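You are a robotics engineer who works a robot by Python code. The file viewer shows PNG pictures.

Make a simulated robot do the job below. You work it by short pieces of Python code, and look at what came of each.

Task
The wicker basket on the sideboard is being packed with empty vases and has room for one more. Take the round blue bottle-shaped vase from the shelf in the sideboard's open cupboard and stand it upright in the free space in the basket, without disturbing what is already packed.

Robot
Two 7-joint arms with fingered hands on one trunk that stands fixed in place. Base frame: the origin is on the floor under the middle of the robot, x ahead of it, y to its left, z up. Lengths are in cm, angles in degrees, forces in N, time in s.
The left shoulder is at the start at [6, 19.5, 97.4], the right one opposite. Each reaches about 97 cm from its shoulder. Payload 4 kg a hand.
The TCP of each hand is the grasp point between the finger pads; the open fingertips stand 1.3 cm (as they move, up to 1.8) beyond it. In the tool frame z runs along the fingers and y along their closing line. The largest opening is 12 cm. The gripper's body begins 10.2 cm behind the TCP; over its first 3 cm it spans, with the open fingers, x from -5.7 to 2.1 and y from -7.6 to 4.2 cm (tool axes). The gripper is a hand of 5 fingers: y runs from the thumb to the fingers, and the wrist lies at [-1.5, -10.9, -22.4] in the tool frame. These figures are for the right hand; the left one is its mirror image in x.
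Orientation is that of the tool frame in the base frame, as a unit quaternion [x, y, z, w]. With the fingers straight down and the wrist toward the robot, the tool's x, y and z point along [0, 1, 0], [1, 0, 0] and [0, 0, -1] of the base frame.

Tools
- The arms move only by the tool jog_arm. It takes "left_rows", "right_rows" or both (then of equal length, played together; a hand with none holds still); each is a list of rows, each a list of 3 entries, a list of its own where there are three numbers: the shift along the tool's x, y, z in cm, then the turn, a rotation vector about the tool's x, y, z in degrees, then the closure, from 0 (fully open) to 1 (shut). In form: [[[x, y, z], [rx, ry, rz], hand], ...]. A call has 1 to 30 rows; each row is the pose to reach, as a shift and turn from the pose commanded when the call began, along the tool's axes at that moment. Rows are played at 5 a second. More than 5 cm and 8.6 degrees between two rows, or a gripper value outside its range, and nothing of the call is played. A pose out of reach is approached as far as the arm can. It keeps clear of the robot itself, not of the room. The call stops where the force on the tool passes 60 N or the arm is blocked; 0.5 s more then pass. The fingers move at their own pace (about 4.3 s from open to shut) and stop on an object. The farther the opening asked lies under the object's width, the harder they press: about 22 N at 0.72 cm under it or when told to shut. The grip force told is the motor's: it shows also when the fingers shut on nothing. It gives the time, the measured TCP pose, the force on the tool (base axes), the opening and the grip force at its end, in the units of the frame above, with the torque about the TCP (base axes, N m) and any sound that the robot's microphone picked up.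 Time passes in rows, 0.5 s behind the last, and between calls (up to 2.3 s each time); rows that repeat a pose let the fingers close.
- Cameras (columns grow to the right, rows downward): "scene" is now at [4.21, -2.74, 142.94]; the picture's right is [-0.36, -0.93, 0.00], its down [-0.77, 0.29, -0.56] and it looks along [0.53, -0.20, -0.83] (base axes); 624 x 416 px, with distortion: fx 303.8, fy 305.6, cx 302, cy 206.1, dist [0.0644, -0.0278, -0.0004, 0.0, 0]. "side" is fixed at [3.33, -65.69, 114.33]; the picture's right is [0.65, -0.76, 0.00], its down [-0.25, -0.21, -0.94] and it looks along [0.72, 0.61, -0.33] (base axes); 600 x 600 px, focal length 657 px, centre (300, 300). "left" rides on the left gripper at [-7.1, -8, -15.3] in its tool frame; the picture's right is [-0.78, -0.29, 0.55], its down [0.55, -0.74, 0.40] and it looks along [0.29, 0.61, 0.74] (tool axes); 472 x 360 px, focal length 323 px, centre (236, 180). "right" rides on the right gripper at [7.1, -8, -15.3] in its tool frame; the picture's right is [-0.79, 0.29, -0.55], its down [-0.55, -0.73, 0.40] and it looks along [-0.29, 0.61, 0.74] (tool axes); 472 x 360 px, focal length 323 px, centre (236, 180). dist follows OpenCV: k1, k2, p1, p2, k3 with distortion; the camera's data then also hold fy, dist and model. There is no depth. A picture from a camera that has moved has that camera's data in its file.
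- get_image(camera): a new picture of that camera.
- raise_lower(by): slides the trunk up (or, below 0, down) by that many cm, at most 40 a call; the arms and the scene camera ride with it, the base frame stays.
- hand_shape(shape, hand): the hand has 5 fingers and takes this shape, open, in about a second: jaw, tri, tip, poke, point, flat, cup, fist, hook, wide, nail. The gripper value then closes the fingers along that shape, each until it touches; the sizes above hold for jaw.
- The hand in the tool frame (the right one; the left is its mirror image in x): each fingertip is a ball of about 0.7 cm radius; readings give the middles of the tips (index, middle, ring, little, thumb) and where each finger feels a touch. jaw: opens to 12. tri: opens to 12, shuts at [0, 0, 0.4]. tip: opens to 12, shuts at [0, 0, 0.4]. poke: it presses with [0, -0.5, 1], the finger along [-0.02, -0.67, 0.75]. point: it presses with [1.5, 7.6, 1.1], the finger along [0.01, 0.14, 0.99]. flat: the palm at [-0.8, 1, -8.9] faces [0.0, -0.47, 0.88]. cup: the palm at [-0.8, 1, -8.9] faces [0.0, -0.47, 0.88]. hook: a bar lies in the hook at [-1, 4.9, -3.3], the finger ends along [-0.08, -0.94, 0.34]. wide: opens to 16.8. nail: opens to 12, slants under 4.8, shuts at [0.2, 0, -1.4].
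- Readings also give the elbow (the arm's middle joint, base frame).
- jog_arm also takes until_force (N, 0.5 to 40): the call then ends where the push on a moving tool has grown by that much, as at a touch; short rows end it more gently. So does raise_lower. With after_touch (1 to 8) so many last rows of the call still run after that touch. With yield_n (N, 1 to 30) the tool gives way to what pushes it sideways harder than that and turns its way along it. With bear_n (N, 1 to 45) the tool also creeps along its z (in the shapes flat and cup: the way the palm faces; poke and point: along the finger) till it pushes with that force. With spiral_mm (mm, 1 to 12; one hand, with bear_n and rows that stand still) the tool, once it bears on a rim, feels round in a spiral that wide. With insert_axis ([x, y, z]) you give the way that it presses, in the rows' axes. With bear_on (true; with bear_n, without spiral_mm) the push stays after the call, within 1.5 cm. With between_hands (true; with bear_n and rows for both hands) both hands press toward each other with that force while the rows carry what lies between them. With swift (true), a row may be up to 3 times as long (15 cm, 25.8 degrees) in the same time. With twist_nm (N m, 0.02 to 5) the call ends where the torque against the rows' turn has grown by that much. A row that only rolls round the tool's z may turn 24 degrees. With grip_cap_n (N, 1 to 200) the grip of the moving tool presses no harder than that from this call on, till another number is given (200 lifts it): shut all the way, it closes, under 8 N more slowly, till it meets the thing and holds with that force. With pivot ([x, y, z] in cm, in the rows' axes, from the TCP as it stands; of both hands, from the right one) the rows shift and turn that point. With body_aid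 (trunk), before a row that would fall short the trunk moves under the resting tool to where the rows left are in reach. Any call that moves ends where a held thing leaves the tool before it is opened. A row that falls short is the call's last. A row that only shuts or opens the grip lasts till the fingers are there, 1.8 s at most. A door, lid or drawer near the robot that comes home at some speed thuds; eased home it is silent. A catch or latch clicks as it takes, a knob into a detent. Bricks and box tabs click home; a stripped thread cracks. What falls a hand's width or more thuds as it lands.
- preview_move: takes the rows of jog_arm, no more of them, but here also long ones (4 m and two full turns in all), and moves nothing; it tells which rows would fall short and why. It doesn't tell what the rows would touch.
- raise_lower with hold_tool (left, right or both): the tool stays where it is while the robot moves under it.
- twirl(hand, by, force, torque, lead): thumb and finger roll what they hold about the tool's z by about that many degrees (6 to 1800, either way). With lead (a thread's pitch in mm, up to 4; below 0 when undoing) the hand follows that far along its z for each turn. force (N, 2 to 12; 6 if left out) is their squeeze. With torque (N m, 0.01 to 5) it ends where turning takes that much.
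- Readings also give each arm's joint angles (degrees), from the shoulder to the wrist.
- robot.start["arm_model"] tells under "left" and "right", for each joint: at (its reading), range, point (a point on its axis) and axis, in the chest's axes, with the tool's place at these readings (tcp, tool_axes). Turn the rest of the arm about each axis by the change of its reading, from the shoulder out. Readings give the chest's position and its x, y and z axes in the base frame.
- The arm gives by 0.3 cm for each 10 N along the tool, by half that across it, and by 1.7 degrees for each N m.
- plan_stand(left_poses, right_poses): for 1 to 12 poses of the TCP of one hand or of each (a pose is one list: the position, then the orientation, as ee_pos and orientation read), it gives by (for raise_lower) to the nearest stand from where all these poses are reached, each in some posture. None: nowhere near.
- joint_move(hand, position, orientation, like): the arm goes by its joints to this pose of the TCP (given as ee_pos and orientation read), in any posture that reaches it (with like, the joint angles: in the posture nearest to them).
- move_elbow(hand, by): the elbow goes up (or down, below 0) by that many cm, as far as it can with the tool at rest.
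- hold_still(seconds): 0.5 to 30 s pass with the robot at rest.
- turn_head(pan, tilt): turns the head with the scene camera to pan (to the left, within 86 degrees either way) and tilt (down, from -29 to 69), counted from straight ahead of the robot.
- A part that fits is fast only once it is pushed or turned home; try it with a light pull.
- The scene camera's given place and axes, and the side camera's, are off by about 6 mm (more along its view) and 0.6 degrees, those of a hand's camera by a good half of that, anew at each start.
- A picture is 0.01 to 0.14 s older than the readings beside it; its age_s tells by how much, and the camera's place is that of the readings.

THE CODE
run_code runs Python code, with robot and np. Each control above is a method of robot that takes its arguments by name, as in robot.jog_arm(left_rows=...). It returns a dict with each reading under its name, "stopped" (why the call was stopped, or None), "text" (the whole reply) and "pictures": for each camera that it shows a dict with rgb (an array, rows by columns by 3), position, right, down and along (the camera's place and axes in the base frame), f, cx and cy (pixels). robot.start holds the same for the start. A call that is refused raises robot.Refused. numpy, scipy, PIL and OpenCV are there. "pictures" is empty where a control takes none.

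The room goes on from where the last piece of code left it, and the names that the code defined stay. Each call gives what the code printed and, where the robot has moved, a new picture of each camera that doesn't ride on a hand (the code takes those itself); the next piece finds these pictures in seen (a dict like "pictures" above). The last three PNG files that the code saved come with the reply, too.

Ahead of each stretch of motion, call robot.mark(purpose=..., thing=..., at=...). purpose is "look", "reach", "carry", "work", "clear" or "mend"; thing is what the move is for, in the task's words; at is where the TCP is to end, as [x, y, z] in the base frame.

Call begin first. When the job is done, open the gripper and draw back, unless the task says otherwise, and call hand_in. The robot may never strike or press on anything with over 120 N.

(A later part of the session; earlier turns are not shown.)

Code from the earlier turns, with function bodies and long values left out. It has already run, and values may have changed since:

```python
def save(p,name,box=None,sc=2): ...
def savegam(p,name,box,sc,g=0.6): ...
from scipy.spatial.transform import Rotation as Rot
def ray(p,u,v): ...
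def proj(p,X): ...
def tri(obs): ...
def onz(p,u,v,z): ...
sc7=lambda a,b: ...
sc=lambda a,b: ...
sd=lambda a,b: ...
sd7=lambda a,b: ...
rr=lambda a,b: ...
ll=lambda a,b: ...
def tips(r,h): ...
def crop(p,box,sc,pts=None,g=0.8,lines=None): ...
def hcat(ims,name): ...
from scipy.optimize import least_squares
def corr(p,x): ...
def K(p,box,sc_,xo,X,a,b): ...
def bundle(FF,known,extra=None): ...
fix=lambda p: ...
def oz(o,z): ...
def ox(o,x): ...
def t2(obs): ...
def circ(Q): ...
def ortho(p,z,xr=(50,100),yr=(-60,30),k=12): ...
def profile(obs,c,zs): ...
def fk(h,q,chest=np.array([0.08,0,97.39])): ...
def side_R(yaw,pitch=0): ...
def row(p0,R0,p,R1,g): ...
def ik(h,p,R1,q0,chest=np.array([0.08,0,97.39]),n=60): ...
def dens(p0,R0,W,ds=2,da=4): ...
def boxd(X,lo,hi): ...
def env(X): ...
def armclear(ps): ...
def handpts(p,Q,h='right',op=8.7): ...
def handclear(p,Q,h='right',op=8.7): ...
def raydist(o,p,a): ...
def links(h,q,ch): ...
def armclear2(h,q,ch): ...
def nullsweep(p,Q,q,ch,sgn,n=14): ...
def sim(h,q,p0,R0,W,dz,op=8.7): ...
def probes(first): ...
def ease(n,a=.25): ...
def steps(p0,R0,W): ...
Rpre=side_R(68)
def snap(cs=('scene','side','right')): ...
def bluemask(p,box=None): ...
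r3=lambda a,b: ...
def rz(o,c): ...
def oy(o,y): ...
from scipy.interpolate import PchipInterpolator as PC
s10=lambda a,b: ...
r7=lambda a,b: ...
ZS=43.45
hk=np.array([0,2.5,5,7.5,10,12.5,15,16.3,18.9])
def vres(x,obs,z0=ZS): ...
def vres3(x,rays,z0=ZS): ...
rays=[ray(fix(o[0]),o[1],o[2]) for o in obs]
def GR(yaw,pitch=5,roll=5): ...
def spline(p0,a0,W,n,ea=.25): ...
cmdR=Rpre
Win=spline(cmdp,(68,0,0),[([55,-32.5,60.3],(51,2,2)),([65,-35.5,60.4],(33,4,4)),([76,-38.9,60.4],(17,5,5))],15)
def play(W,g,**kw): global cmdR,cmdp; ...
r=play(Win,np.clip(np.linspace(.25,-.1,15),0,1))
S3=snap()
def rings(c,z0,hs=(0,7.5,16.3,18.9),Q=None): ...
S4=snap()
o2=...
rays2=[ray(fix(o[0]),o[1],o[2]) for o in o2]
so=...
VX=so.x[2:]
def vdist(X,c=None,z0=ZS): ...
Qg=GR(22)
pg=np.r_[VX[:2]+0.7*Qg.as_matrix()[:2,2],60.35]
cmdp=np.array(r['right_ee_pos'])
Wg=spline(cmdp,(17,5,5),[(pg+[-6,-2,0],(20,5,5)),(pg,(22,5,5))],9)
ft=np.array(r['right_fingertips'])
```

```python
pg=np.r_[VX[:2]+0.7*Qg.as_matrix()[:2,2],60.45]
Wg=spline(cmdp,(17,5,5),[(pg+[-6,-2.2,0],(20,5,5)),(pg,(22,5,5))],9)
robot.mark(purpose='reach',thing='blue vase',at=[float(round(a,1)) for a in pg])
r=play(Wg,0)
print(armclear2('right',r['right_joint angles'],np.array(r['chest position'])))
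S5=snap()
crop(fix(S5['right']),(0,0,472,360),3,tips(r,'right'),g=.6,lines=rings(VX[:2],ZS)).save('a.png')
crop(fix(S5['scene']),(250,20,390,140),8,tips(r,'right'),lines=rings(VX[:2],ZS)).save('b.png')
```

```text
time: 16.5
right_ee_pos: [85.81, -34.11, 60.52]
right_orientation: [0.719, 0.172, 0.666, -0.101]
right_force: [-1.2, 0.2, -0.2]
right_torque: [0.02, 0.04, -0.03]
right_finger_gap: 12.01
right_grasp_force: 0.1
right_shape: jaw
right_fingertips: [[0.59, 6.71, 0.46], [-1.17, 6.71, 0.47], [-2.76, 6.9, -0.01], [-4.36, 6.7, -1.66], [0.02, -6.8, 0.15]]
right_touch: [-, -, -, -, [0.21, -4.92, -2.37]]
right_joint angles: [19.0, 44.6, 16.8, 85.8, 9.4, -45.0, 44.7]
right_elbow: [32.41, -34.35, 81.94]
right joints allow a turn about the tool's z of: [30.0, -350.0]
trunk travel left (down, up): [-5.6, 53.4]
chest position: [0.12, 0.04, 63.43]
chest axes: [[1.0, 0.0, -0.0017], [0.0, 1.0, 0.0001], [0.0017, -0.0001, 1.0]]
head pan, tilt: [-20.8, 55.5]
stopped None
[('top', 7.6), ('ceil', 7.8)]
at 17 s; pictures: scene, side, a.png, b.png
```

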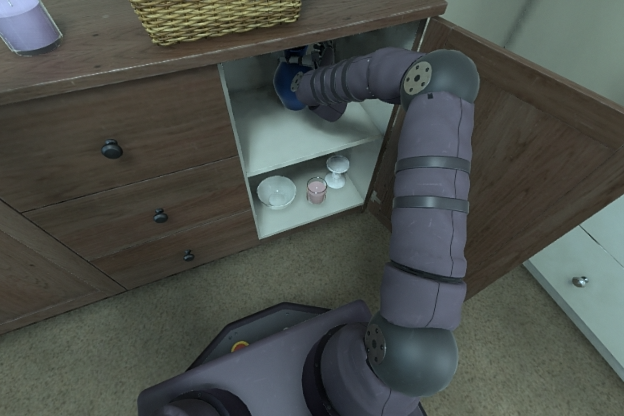

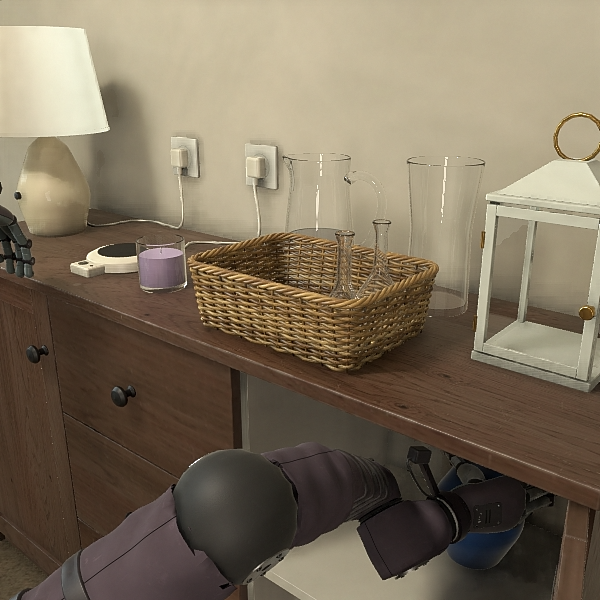

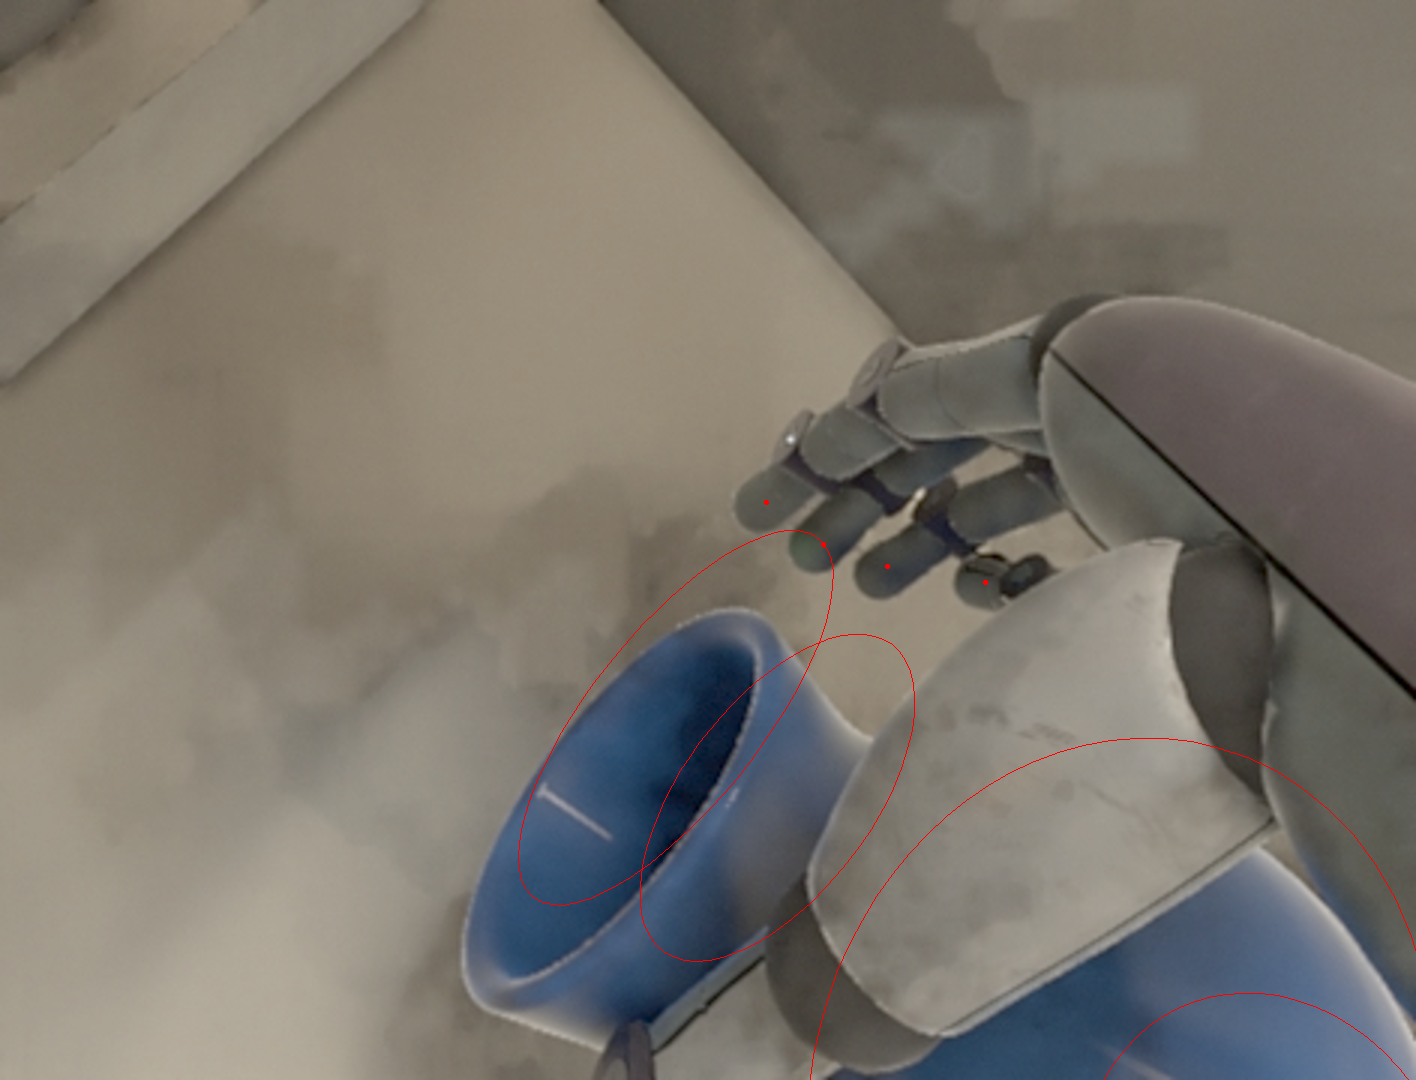

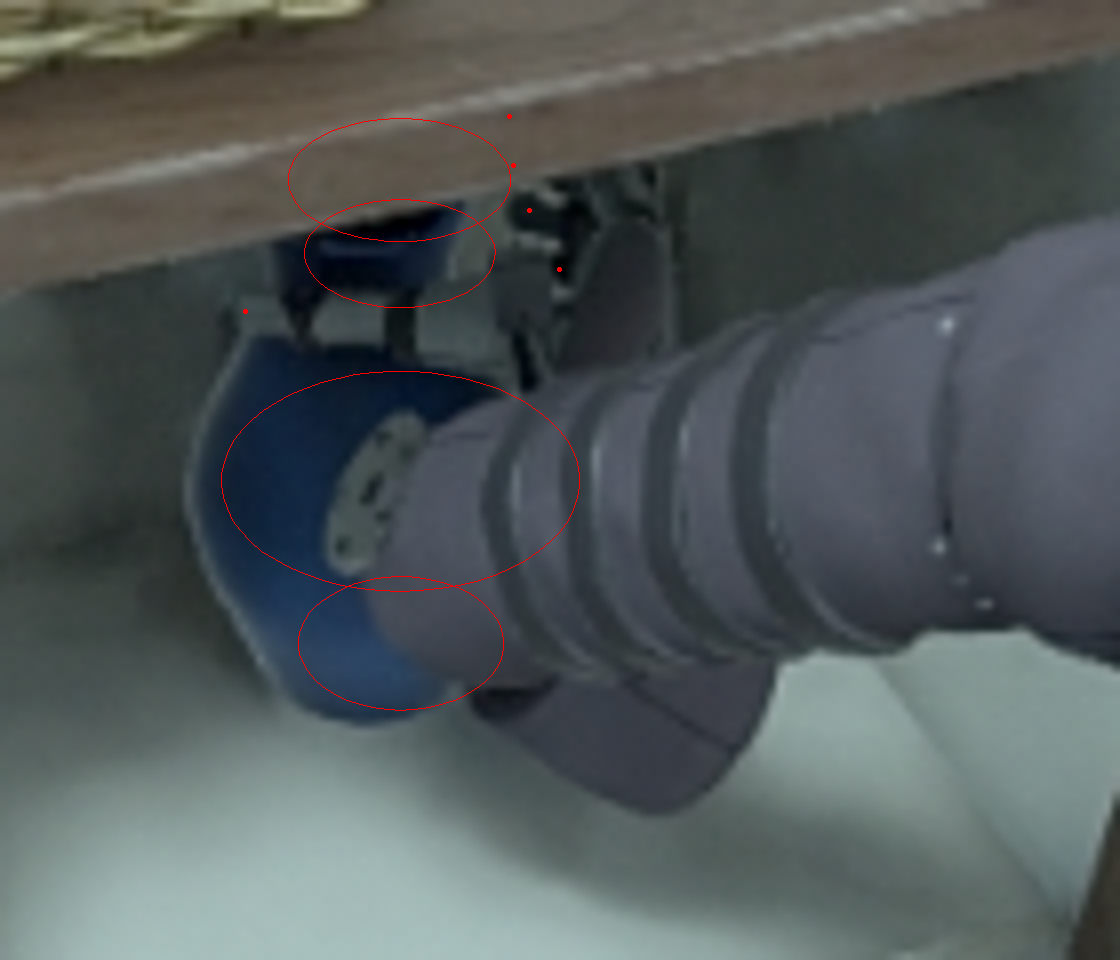

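```python
S6=snap()
o3=[(S5['right'],a/3,b/3) for a,b in[(690,620),(740,607),(775,628),(810,675),(845,720),(620,670),(560,740),(510,820),(470,905),(462,965),(490,1012),(550,1035),(590,1048),(1290,868),(1350,925),(1400,1000)]]
o3+=[(S5['scene'],a/8+250,b/8+20) for a,b in[(225,360),(195,430),(185,490),(198,560),(240,635),(280,695),(365,727)]]
rays3=[ray(fix(o[0]),o[1],o[2]) for o in o3]
so=least_squares(lambda x:vres3(np.r_[x,VX[2:]],rays3),[84.7,-32.7],loss='soft_l1',f_scale=.1,diff_step=1e-3)
print(so.x.round(2),so.fun.round(2));c3=so.x
Qm=Rot.from_quat(r['right_orientation']);pm=np.array(r['right_ee_pos'])
print('axis in tool',Qm.inv().apply(np.r_[c3,60.3]-pm).round(2),'touch dist',vdist((pm+Qm.apply([0.21,-4.92,-2.37]))[None],c3))
crop(fix(S6['right']),(100,150,472,360),4,tips(r,'right'),g=.6,lines=rings(c3,ZS)).save('a.png')
crop(fix(S6['side']),(425,435,575,585),7,g=.6,lines=rings(c3,ZS)).save('c.png')
```

```text
[ 84.7  -32.58] [ 0.03 -0.03 -0.11 -0.01 -0.09  0.06  0.03 -0.    0.04 -0.01 -0.06  0.08
  0.04 -0.05  0.03  0.04  0.   -0.03 -0.09 -0.01 -0.1  -0.05  0.02]
axis in tool [-0.11 -1.86 -0.43] touch dist [0.15840135]
at 17 s; pictures: a.png, c.png
```

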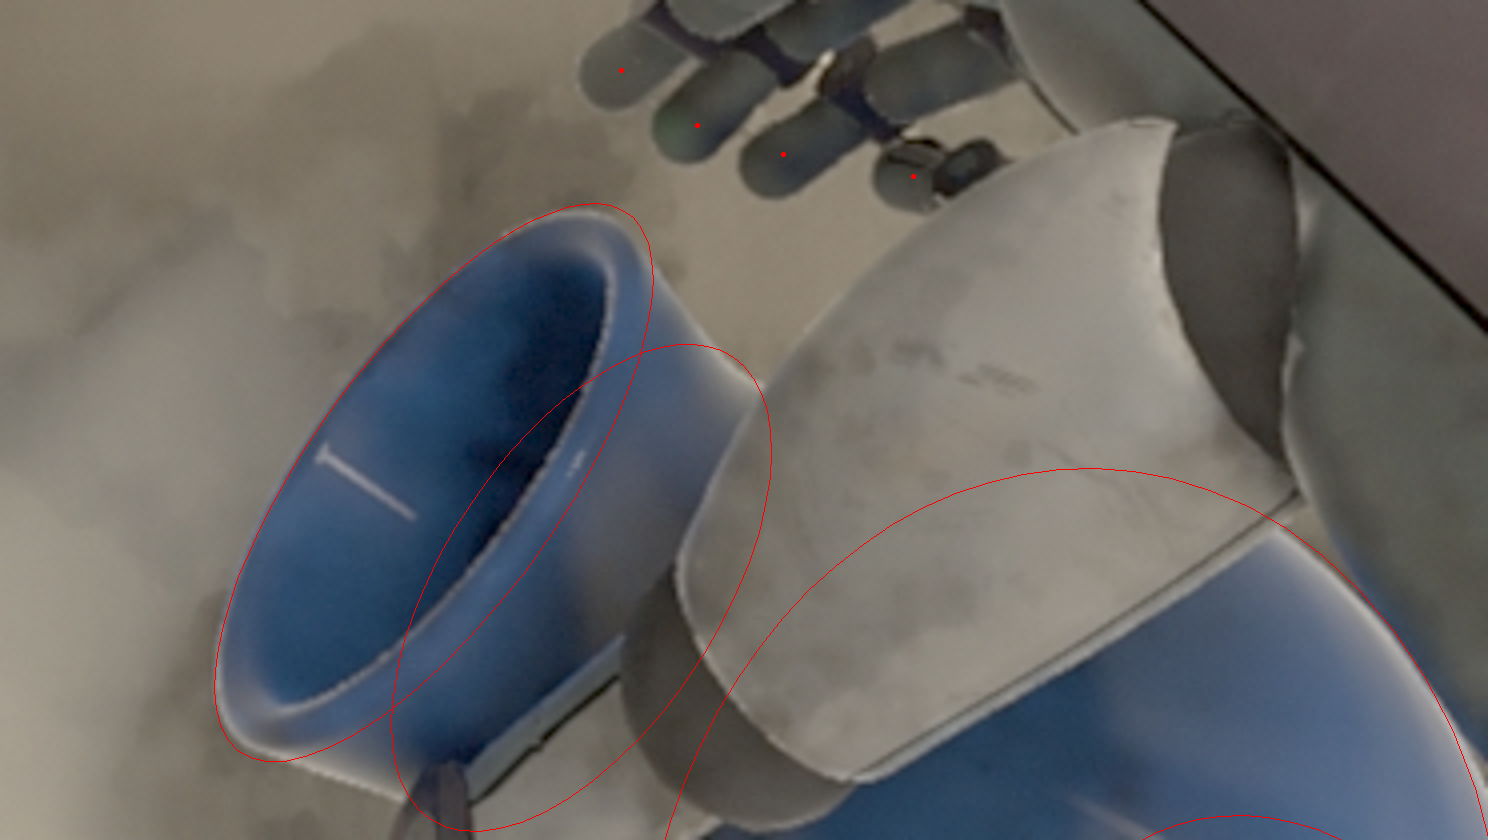

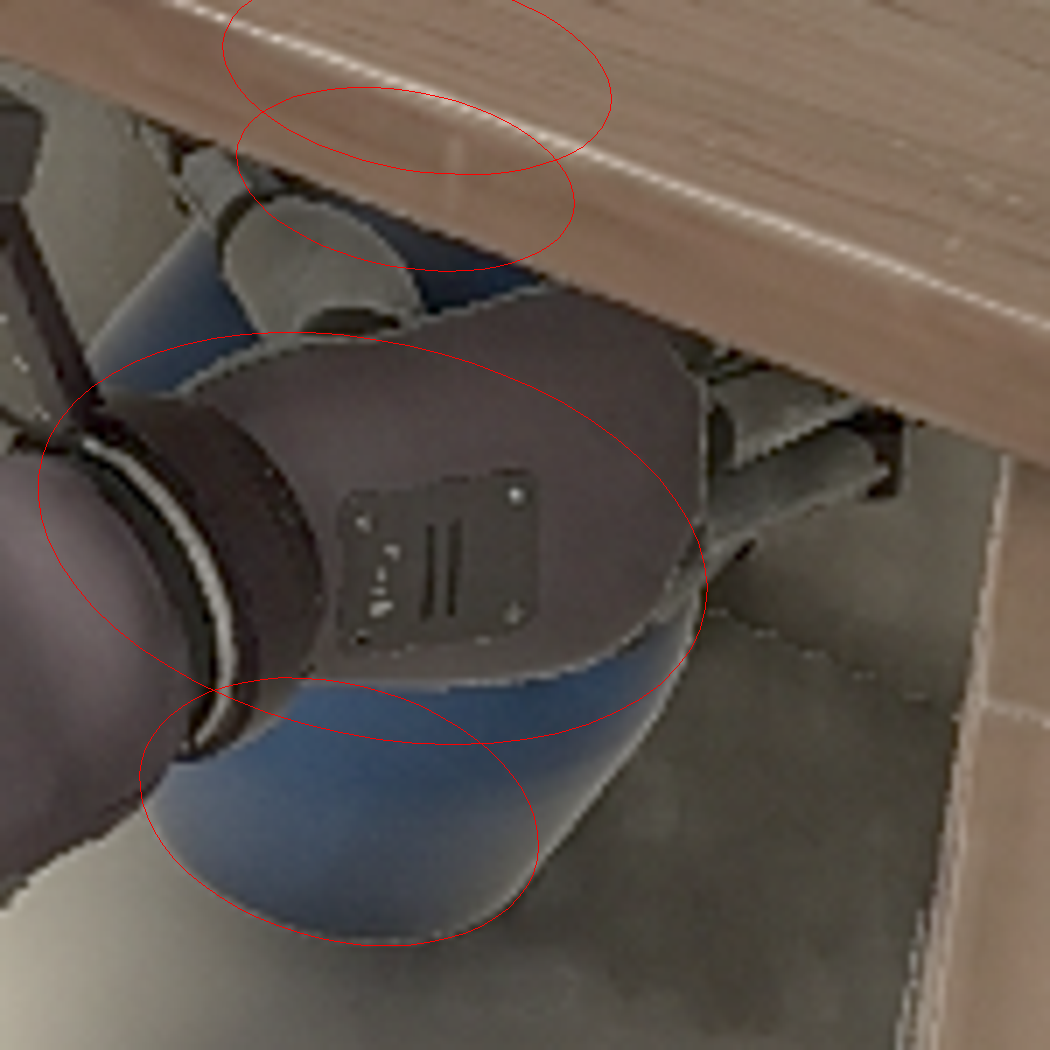

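```python
cmdp=np.array(r['right_ee_pos'])
pg=np.r_[c3+1.1*Qg.as_matrix()[:2,2],60.4]
Wc=[(cmdp+(pg-cmdp)*t,Qg) for t in(.35,.75,1,1,1,1)]
robot.mark(purpose='reach',thing='blue vase',at=[float(round(a,1)) for a in pg])
r=play(Wc,[0,.03,.08,.4,1,1])
S7=snap()
crop(fix(S7['right']),(100,100,472,360),4,tips(r,'right'),g=.6,lines=rings(c3,ZS)).save('a.png')
crop(fix(S7['side']),(425,435,575,585),7,g=.6,lines=rings(c3,ZS)).save('c.png')
```

```text
time: 19.5
right_ee_pos: [85.71, -32.15, 60.42]
right_orientation: [0.719, 0.172, 0.667, -0.099]
right_force: [0.2, 1.0, 1.0]
right_mean force: [0.21, 0.79, 0.41]
right_torque: [-0.14, -0.03, -0.03]
right_finger_gap: 5.84
right_grasp_force: 22.0
right_shape: jaw
right_fingertips: [[0.56, 3.61, 0.48], [-1.13, 3.42, 0.39], [-2.75, 4.14, 0.03], [-4.2, 4.67, -1.46], [0.08, -3.39, 0.37]]
right_touch: [[0.65, 3.17, 0.29], [-0.99, 2.91, 0.15], [-2.91, 3.62, -0.22], [-4.42, 4.28, -1.47], [0.15, -3.18, 0.01]]
right_joint angles: [17.4, 44.8, 16.9, 86.7, 11.3, -46.8, 43.1]
right_elbow: [32.27, -33.77, 82.08]
right joints allow a turn about the tool's z of: [40.0, -350.0]
trunk travel left (down, up): [-5.6, 53.4]
chest position: [0.26, 0.0, 63.5]
chest axes: [[1.0, 0.0, -0.0018], [0.0, 1.0, 0.0], [0.0018, 0.0, 1.0]]
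head pan, tilt: [-20.8, 55.5]
stopped None
at 20 s; pictures: scene, side, a.png, c.png
```

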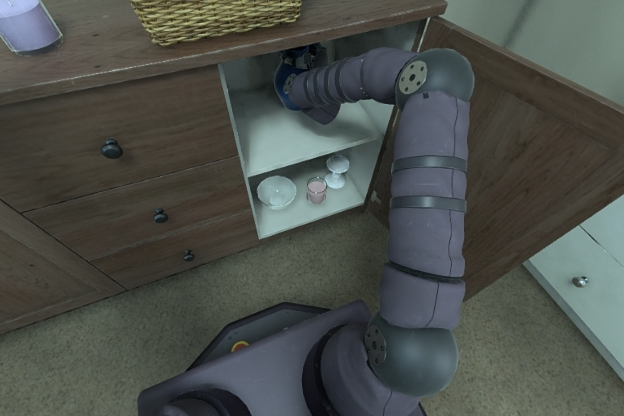

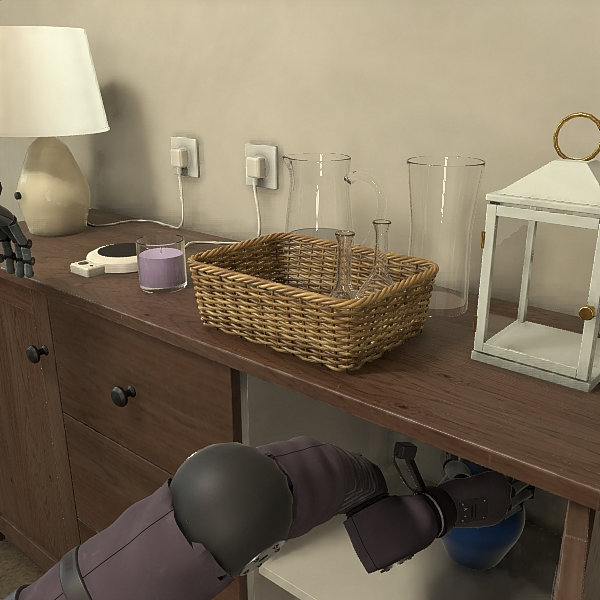

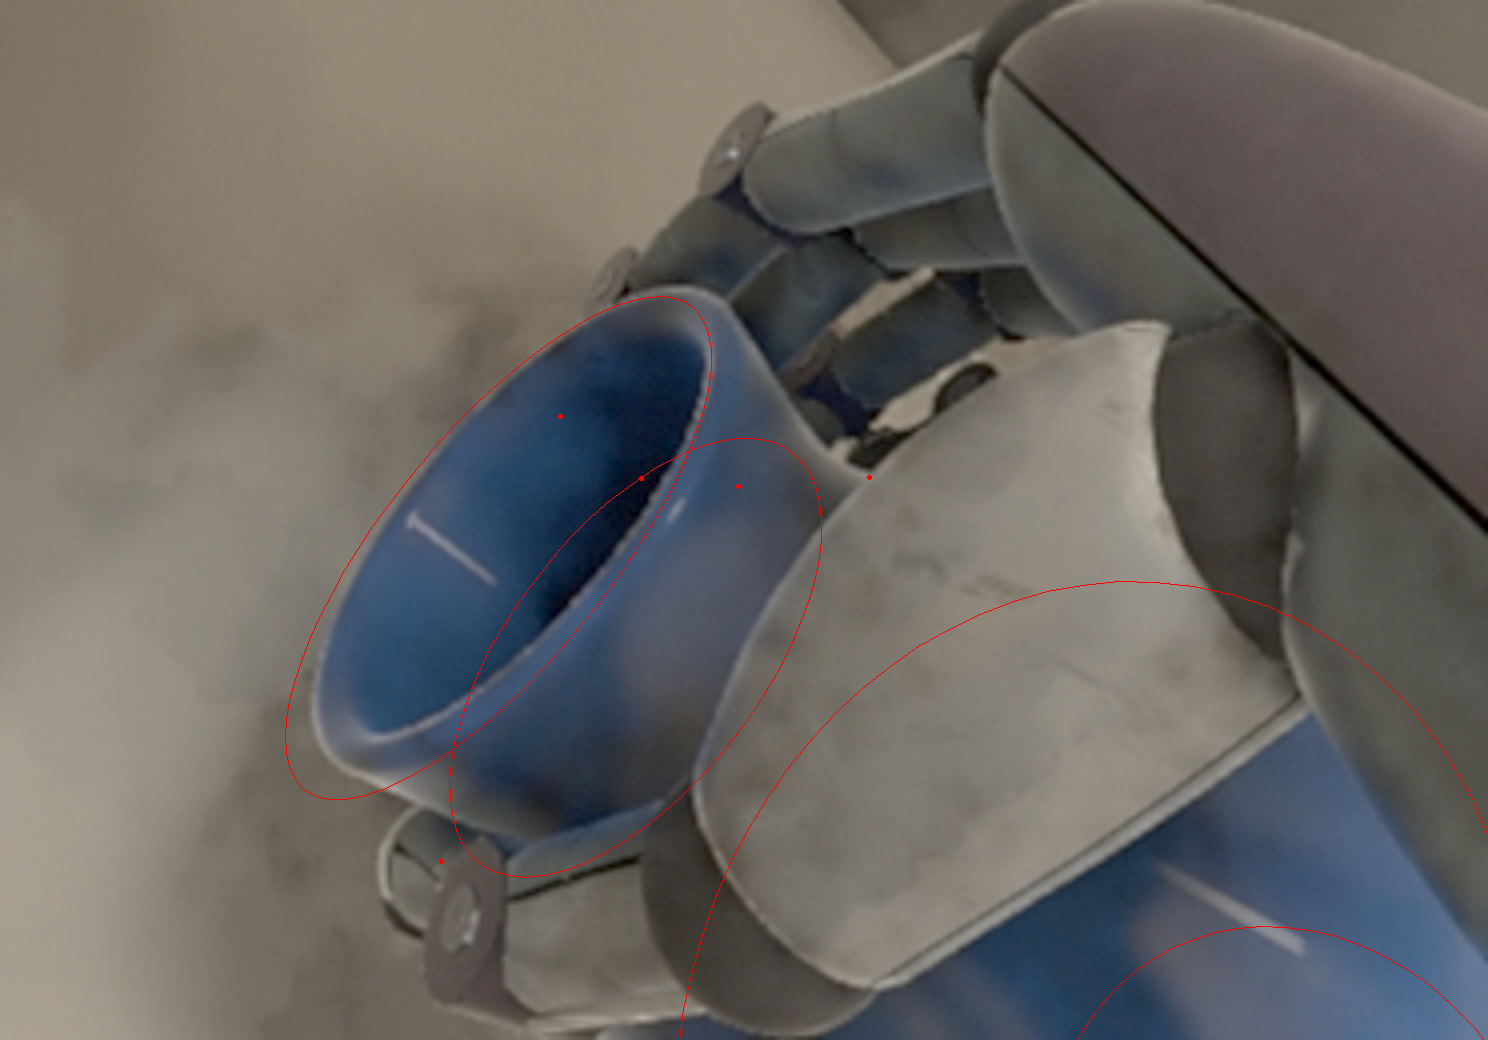

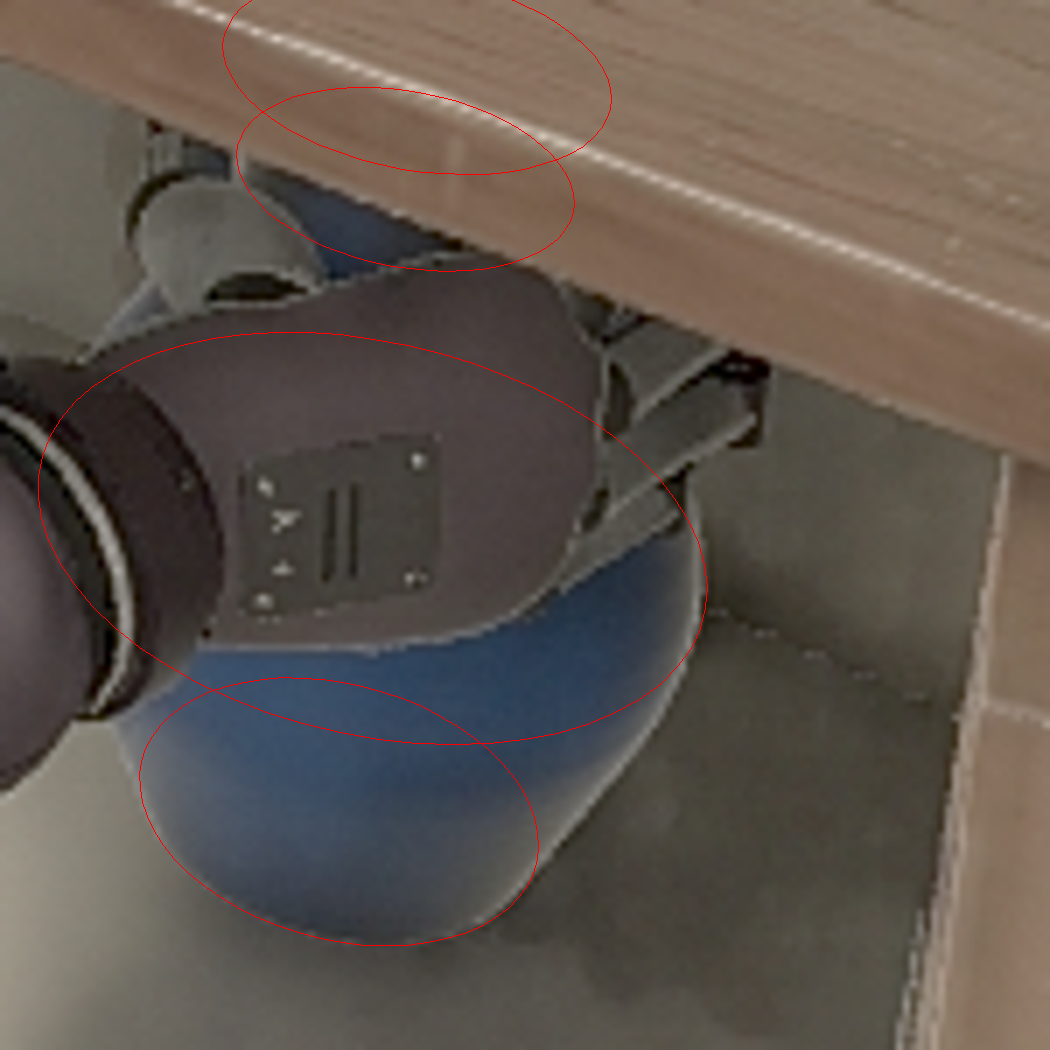

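```python
p_grasp=np.array(r['right_ee_pos']);Q_grasp=Rot.from_quat(r['right_orientation'])
cmdp=np.array(r['right_ee_pos'])
Wl=[(cmdp+[0,0,.5],Qg),(cmdp+[-.1,0,1.2],Qg)]+spline(cmdp+[-.1,0,1.2],(22,5,5),[(cmdp+[-2,0,2.2],(23,5,5)),([70,-31.5,63.3],(34,5,5))],10)
print(steps(cmdp,cmdR,Wl))
Wo=spline(Wl[-1][0],(34,5,5),[([57,-30.5,63.5],(53,5,5)),([46,-30,64],(72,5,5))],13)
print(robot.preview_move(right_rows=[row(cmdp,cmdR,p,Q,1) for p,Q in Wl+Wo])['text'])
sim('right',np.array(r['right_joint angles']),cmdp,cmdR,(Wl+Wo)[::3],-34,7.5)
robot.mark(purpose='carry',thing='blue vase',at=[70,-31.5,63.3])
r=play(Wl,1)
S8=snap()
def held(r):
    p=np.array(r['right_ee_pos']);Q=Rot.from_quat(r['right_orientation']);D=Q*Q_grasp.inv()
    return p+D.apply(np.r_[c3,ZS]-p_grasp),D
b,D=held(r);print(b,D.apply([0,0,1]))
crop(fix(S8['right']),(100,100,472,360),4,tips(r,'right'),g=.6,lines=rings(b[:2],b[2],Q=D)).save('a.png')
crop(fix(S8['scene']),(250,30,390,160),8,tips(r,'right'),lines=rings(b[:2],b[2],Q=D)).save('b.png')
```

```text
(np.float64(2.07), np.float64(1.89))
every row is in reach
right fingertips at the last pose, as now bent (base frame): [[49.6, -30.7, 64.7], [49.5, -30.8, 63.1], [50.1, -31.6, 61.6], [50.3, -33.3, 60.3], [43.0, -28.6, 63.7]]
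[ 86. -32.  61.] q [ 17.  45.  17.  86.  11. -46.  43.] err 0.0 elb [ 32. -34.  82.] [('top', 7.4), ('ceil', 7.5)] ('ceil', 4.8)
[ 84. -32.  63.] q [ 18.  41.  17.  91.  11. -46.  44.] err 0.0 elb [ 31. -34.  84.] [('top', 7.1), ('ceil', 7.3)] ('ceil', 3.1)
[ 78. -32.  63.] q [ 22.  33.  19. 105.   4. -49.  51.] err 0.0 elb [ 27. -36.  87.] [('top', 10.1), ('ceil', 10.7)] ('ceil', 2.6)
[ 72. -32.  63.] q [ 28.  26.  20. 118.  -6. -52.  59.] err 0.0 elb [ 23. -37.  89.] [('ceil', 14.3), ('top', 14.6)] ('ceil', 2.9)
[ 69. -31.  63.] q [ 30.  23.  20. 123. -12. -53.  62.] err 0.0 elb [ 21. -37.  90.] [('ceil', 15.3), ('top', 15.9)] ('ceil', 4.1)
[ 64. -31.  63.] q [ 37.  17.  19. 132. -29. -56.  73.] err 0.0 elb [ 18. -37.  92.] [('door', 16.1), ('rwall', 17.8)] ('top', 7.3)
[ 57. -30.  64.] q [ 46.  11.  16. 139. -53. -61.  85.] err 0.0 elb [ 14. -37.  93.] [('door', 15.0), ('rwall', 20.1)] ('door', 8.5)
[ 50. -30.  64.] q [ 53.   8.  10. 142. -78. -70.  95.] err 0.0 elb [ 12. -37.  94.] [('door', 12.3), ('rwall', 23.0)] ('door', 9.4)
[ 46. -30.  64.] q [ 57.   7.   7. 141. -91. -75.  99.] err 0.0 elb [ 11. -37.  94.] [('door', 10.9), ('rwall', 24.6)] ('door', 10.0)
time: 22.5
right_ee_pos: [69.9, -31.49, 63.16]
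right_orientation: [0.694, 0.245, 0.655, -0.17]
right_force: [-0.1, -0.1, -7.6]
right_torque: [0.08, -0.09, 0.03]
right_finger_gap: 4.24
right_grasp_force: 22.4
right_shape: jaw
right_fingertips: [[0.44, 2.84, 0.31], [-1.16, 2.62, 0.33], [-2.76, 3.39, -0.11], [-4.3, 4.42, -1.54], [0.0, -2.31, 0.31]]
right_touch: [[0.67, 3.89, -1.71], [-1.07, 2.54, -0.33], [-3.01, 2.88, -0.33], [-4.38, 3.97, -1.66], [-0.13, -3.09, -2.57]]
right_joint angles: [29.6, 23.0, 19.8, 122.2, -10.3, -53.6, 61.7]
right_elbow: [21.51, -37.08, 89.86]
right joints allow a turn about the tool's z of: [200.0, -280.0]
trunk travel left (down, up): [-5.6, 53.4]
chest position: [0.26, -0.03, 63.5]
chest axes: [[1.0, 0.0, -0.0018], [0.0, 1.0, 0.0004], [0.0018, -0.0004, 1.0]]
head pan, tilt: [-20.8, 55.5]
stopped None
[ 69.09050585 -32.01577299  46.18173263] [-0.00550456 -0.00614944  0.99996594]
at 23 s; pictures: scene, side, a.png, b.png
```

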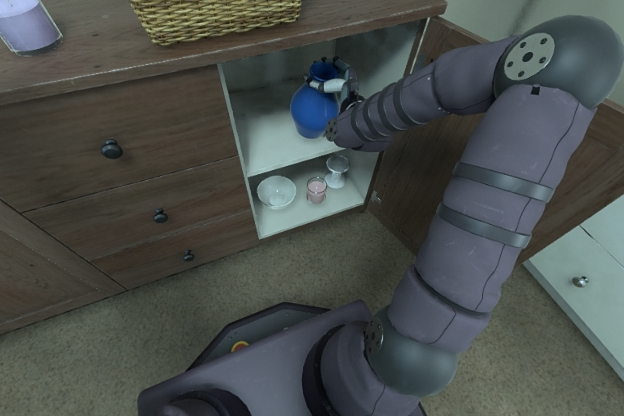

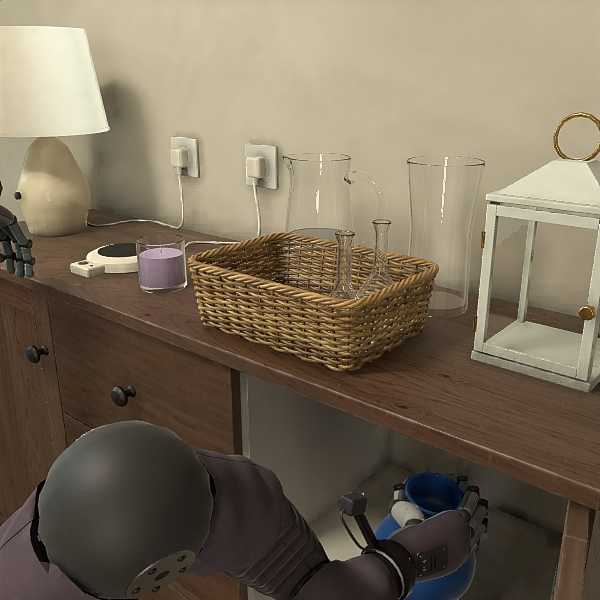

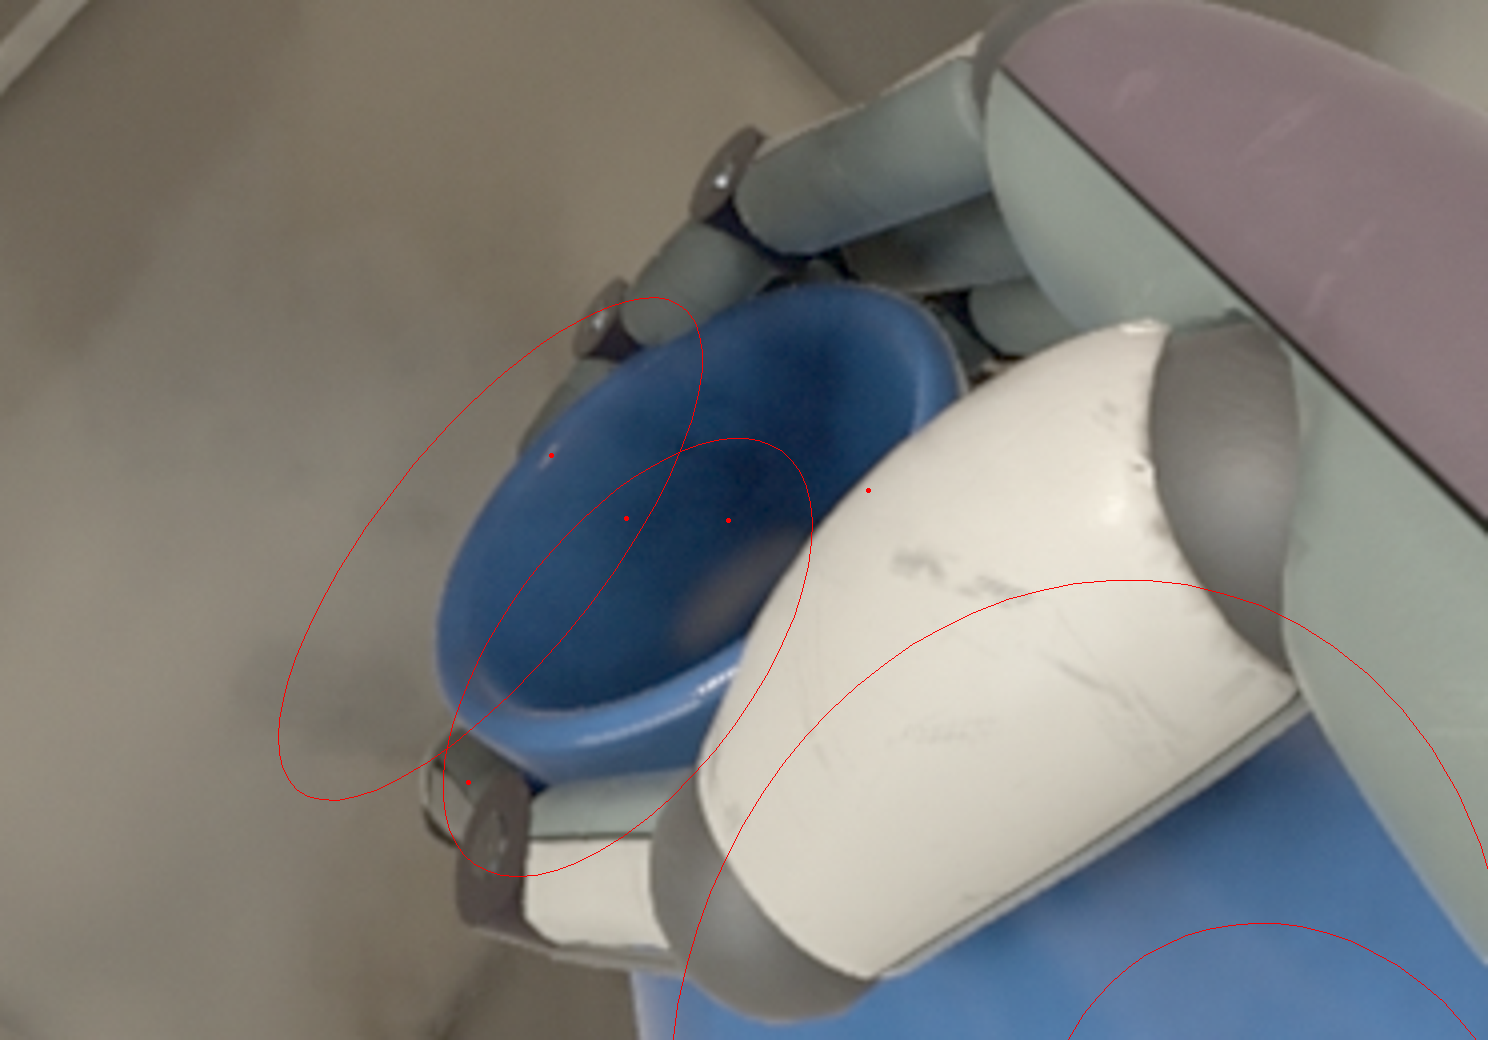

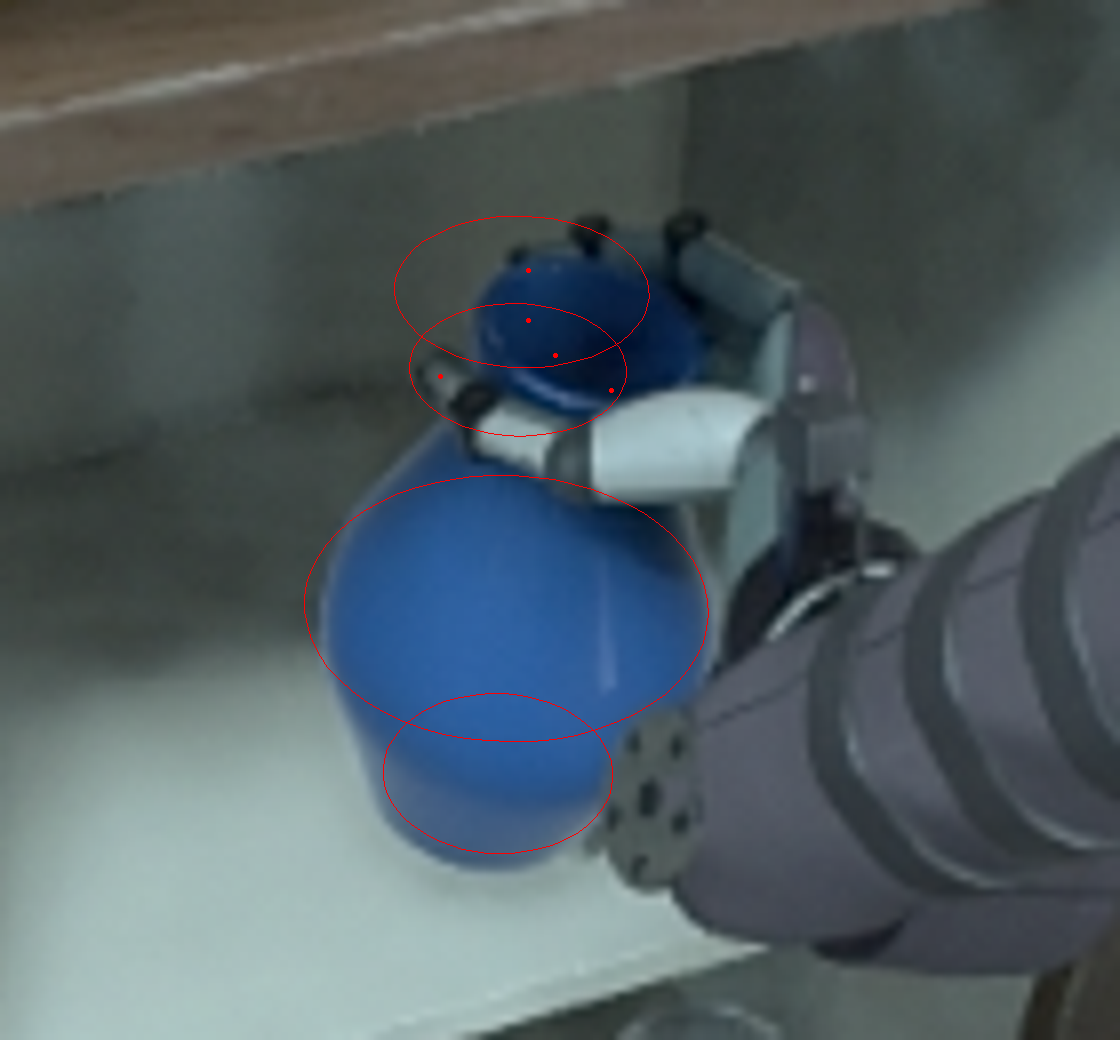

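```python
g=robot.get_image(camera='right');print(g['text'])
S9=snap()
o4=[(S8['right'],a/4+100,b/4+100) for a,b in[(436,640),(455,550),(520,460),(620,365),(720,312),(820,284),(900,292),(950,335),(965,385),(455,712),(500,755),(633,990)]]
o4+=[(S8['scene'],a/8+250,b/8+30) for a,b in[(430,430),(385,480),(340,540),(319,620),(330,690),(360,770),(385,825),(490,872),(690,510),(705,580),(720,660),(472,325)]]
def fitpose(obs,b0,t0=(0,0)):
    rs=[ray(fix(o[0]),o[1],o[2]) for o in obs];w=np.array([2. if o[0]['name']=='right' else 1. for o in obs])
    def f(x):
        D=Rot.from_rotvec(np.radians([x[3]-100,x[4]-100,0]))
        return w*vres3(np.r_[0,0,VX[2:]],[(D.inv().apply(a-x[:3]),D.inv().apply(d)) for a,d in rs],0)
    so=least_squares(f,np.r_[b0,np.array(t0)+100.],loss='soft_l1',f_scale=.15,diff_step=1e-3)
    D=Rot.from_rotvec(np.radians([so.x[3]-100,so.x[4]-100,0]));print('res',so.fun.round(2))
    return so.x[:3],D
b8,D8=fitpose(o4,b,(3,-6));print(b8,D8.apply([0,0,1]),np.degrees(D8.magnitude()))
pm=np.array(r['right_ee_pos']);Qm=Rot.from_quat(r['right_orientation'])
for h in(0,16.3,18.9):print(h,Qm.inv().apply(b8+D8.apply([0,0,h])-pm).round(2))
for t in r['right_touch']:
    X=D8.inv().apply(pm+Qm.apply(t)-b8);print('touch h',X[2].round(2),'r',np.hypot(*X[:2]).round(2),'az',np.degrees(np.arctan2(X[1],X[0])).round(0))
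crop(fix(S9['right']),(100,100,472,360),4,tips(r,'right'),g=.6,lines=rings(b8[:2],b8[2],Q=D8)).save('a.png')
crop(fix(S9['side']),(340,450,520,600),7,g=.6,lines=rings(b8[:2],b8[2],Q=D8)).save('c.png')
```

```text
taken
res [-0.06  0.05  0.    0.05 -0.01  0.   -0.01 -0.02 -0.05 -0.07  0.02  0.01
  0.02 -0.15 -0.05  0.02 -0.01 -0.05  0.07  0.01 -0.04 -0.2   0.19 -0.06]
[ 69.72622816 -31.4932143   45.16259837] [-0.10824687 -0.13495797  0.98492079] 9.962634412744615
0 [-17.87  -1.63   1.36]
16.3 [-2.23  0.55 -2.67]
18.9 [ 0.27  0.9  -3.31]
touch h 19.29 r 3.39 az -25.0
touch h 17.1 r 3.18 az -1.0
touch h 15.28 r 3.23 az -15.0
touch h 14.44 r 3.72 az -48.0
touch h 17.8 r 3.93 az 116.0
at 23 s; pictures: a.png, c.png
```

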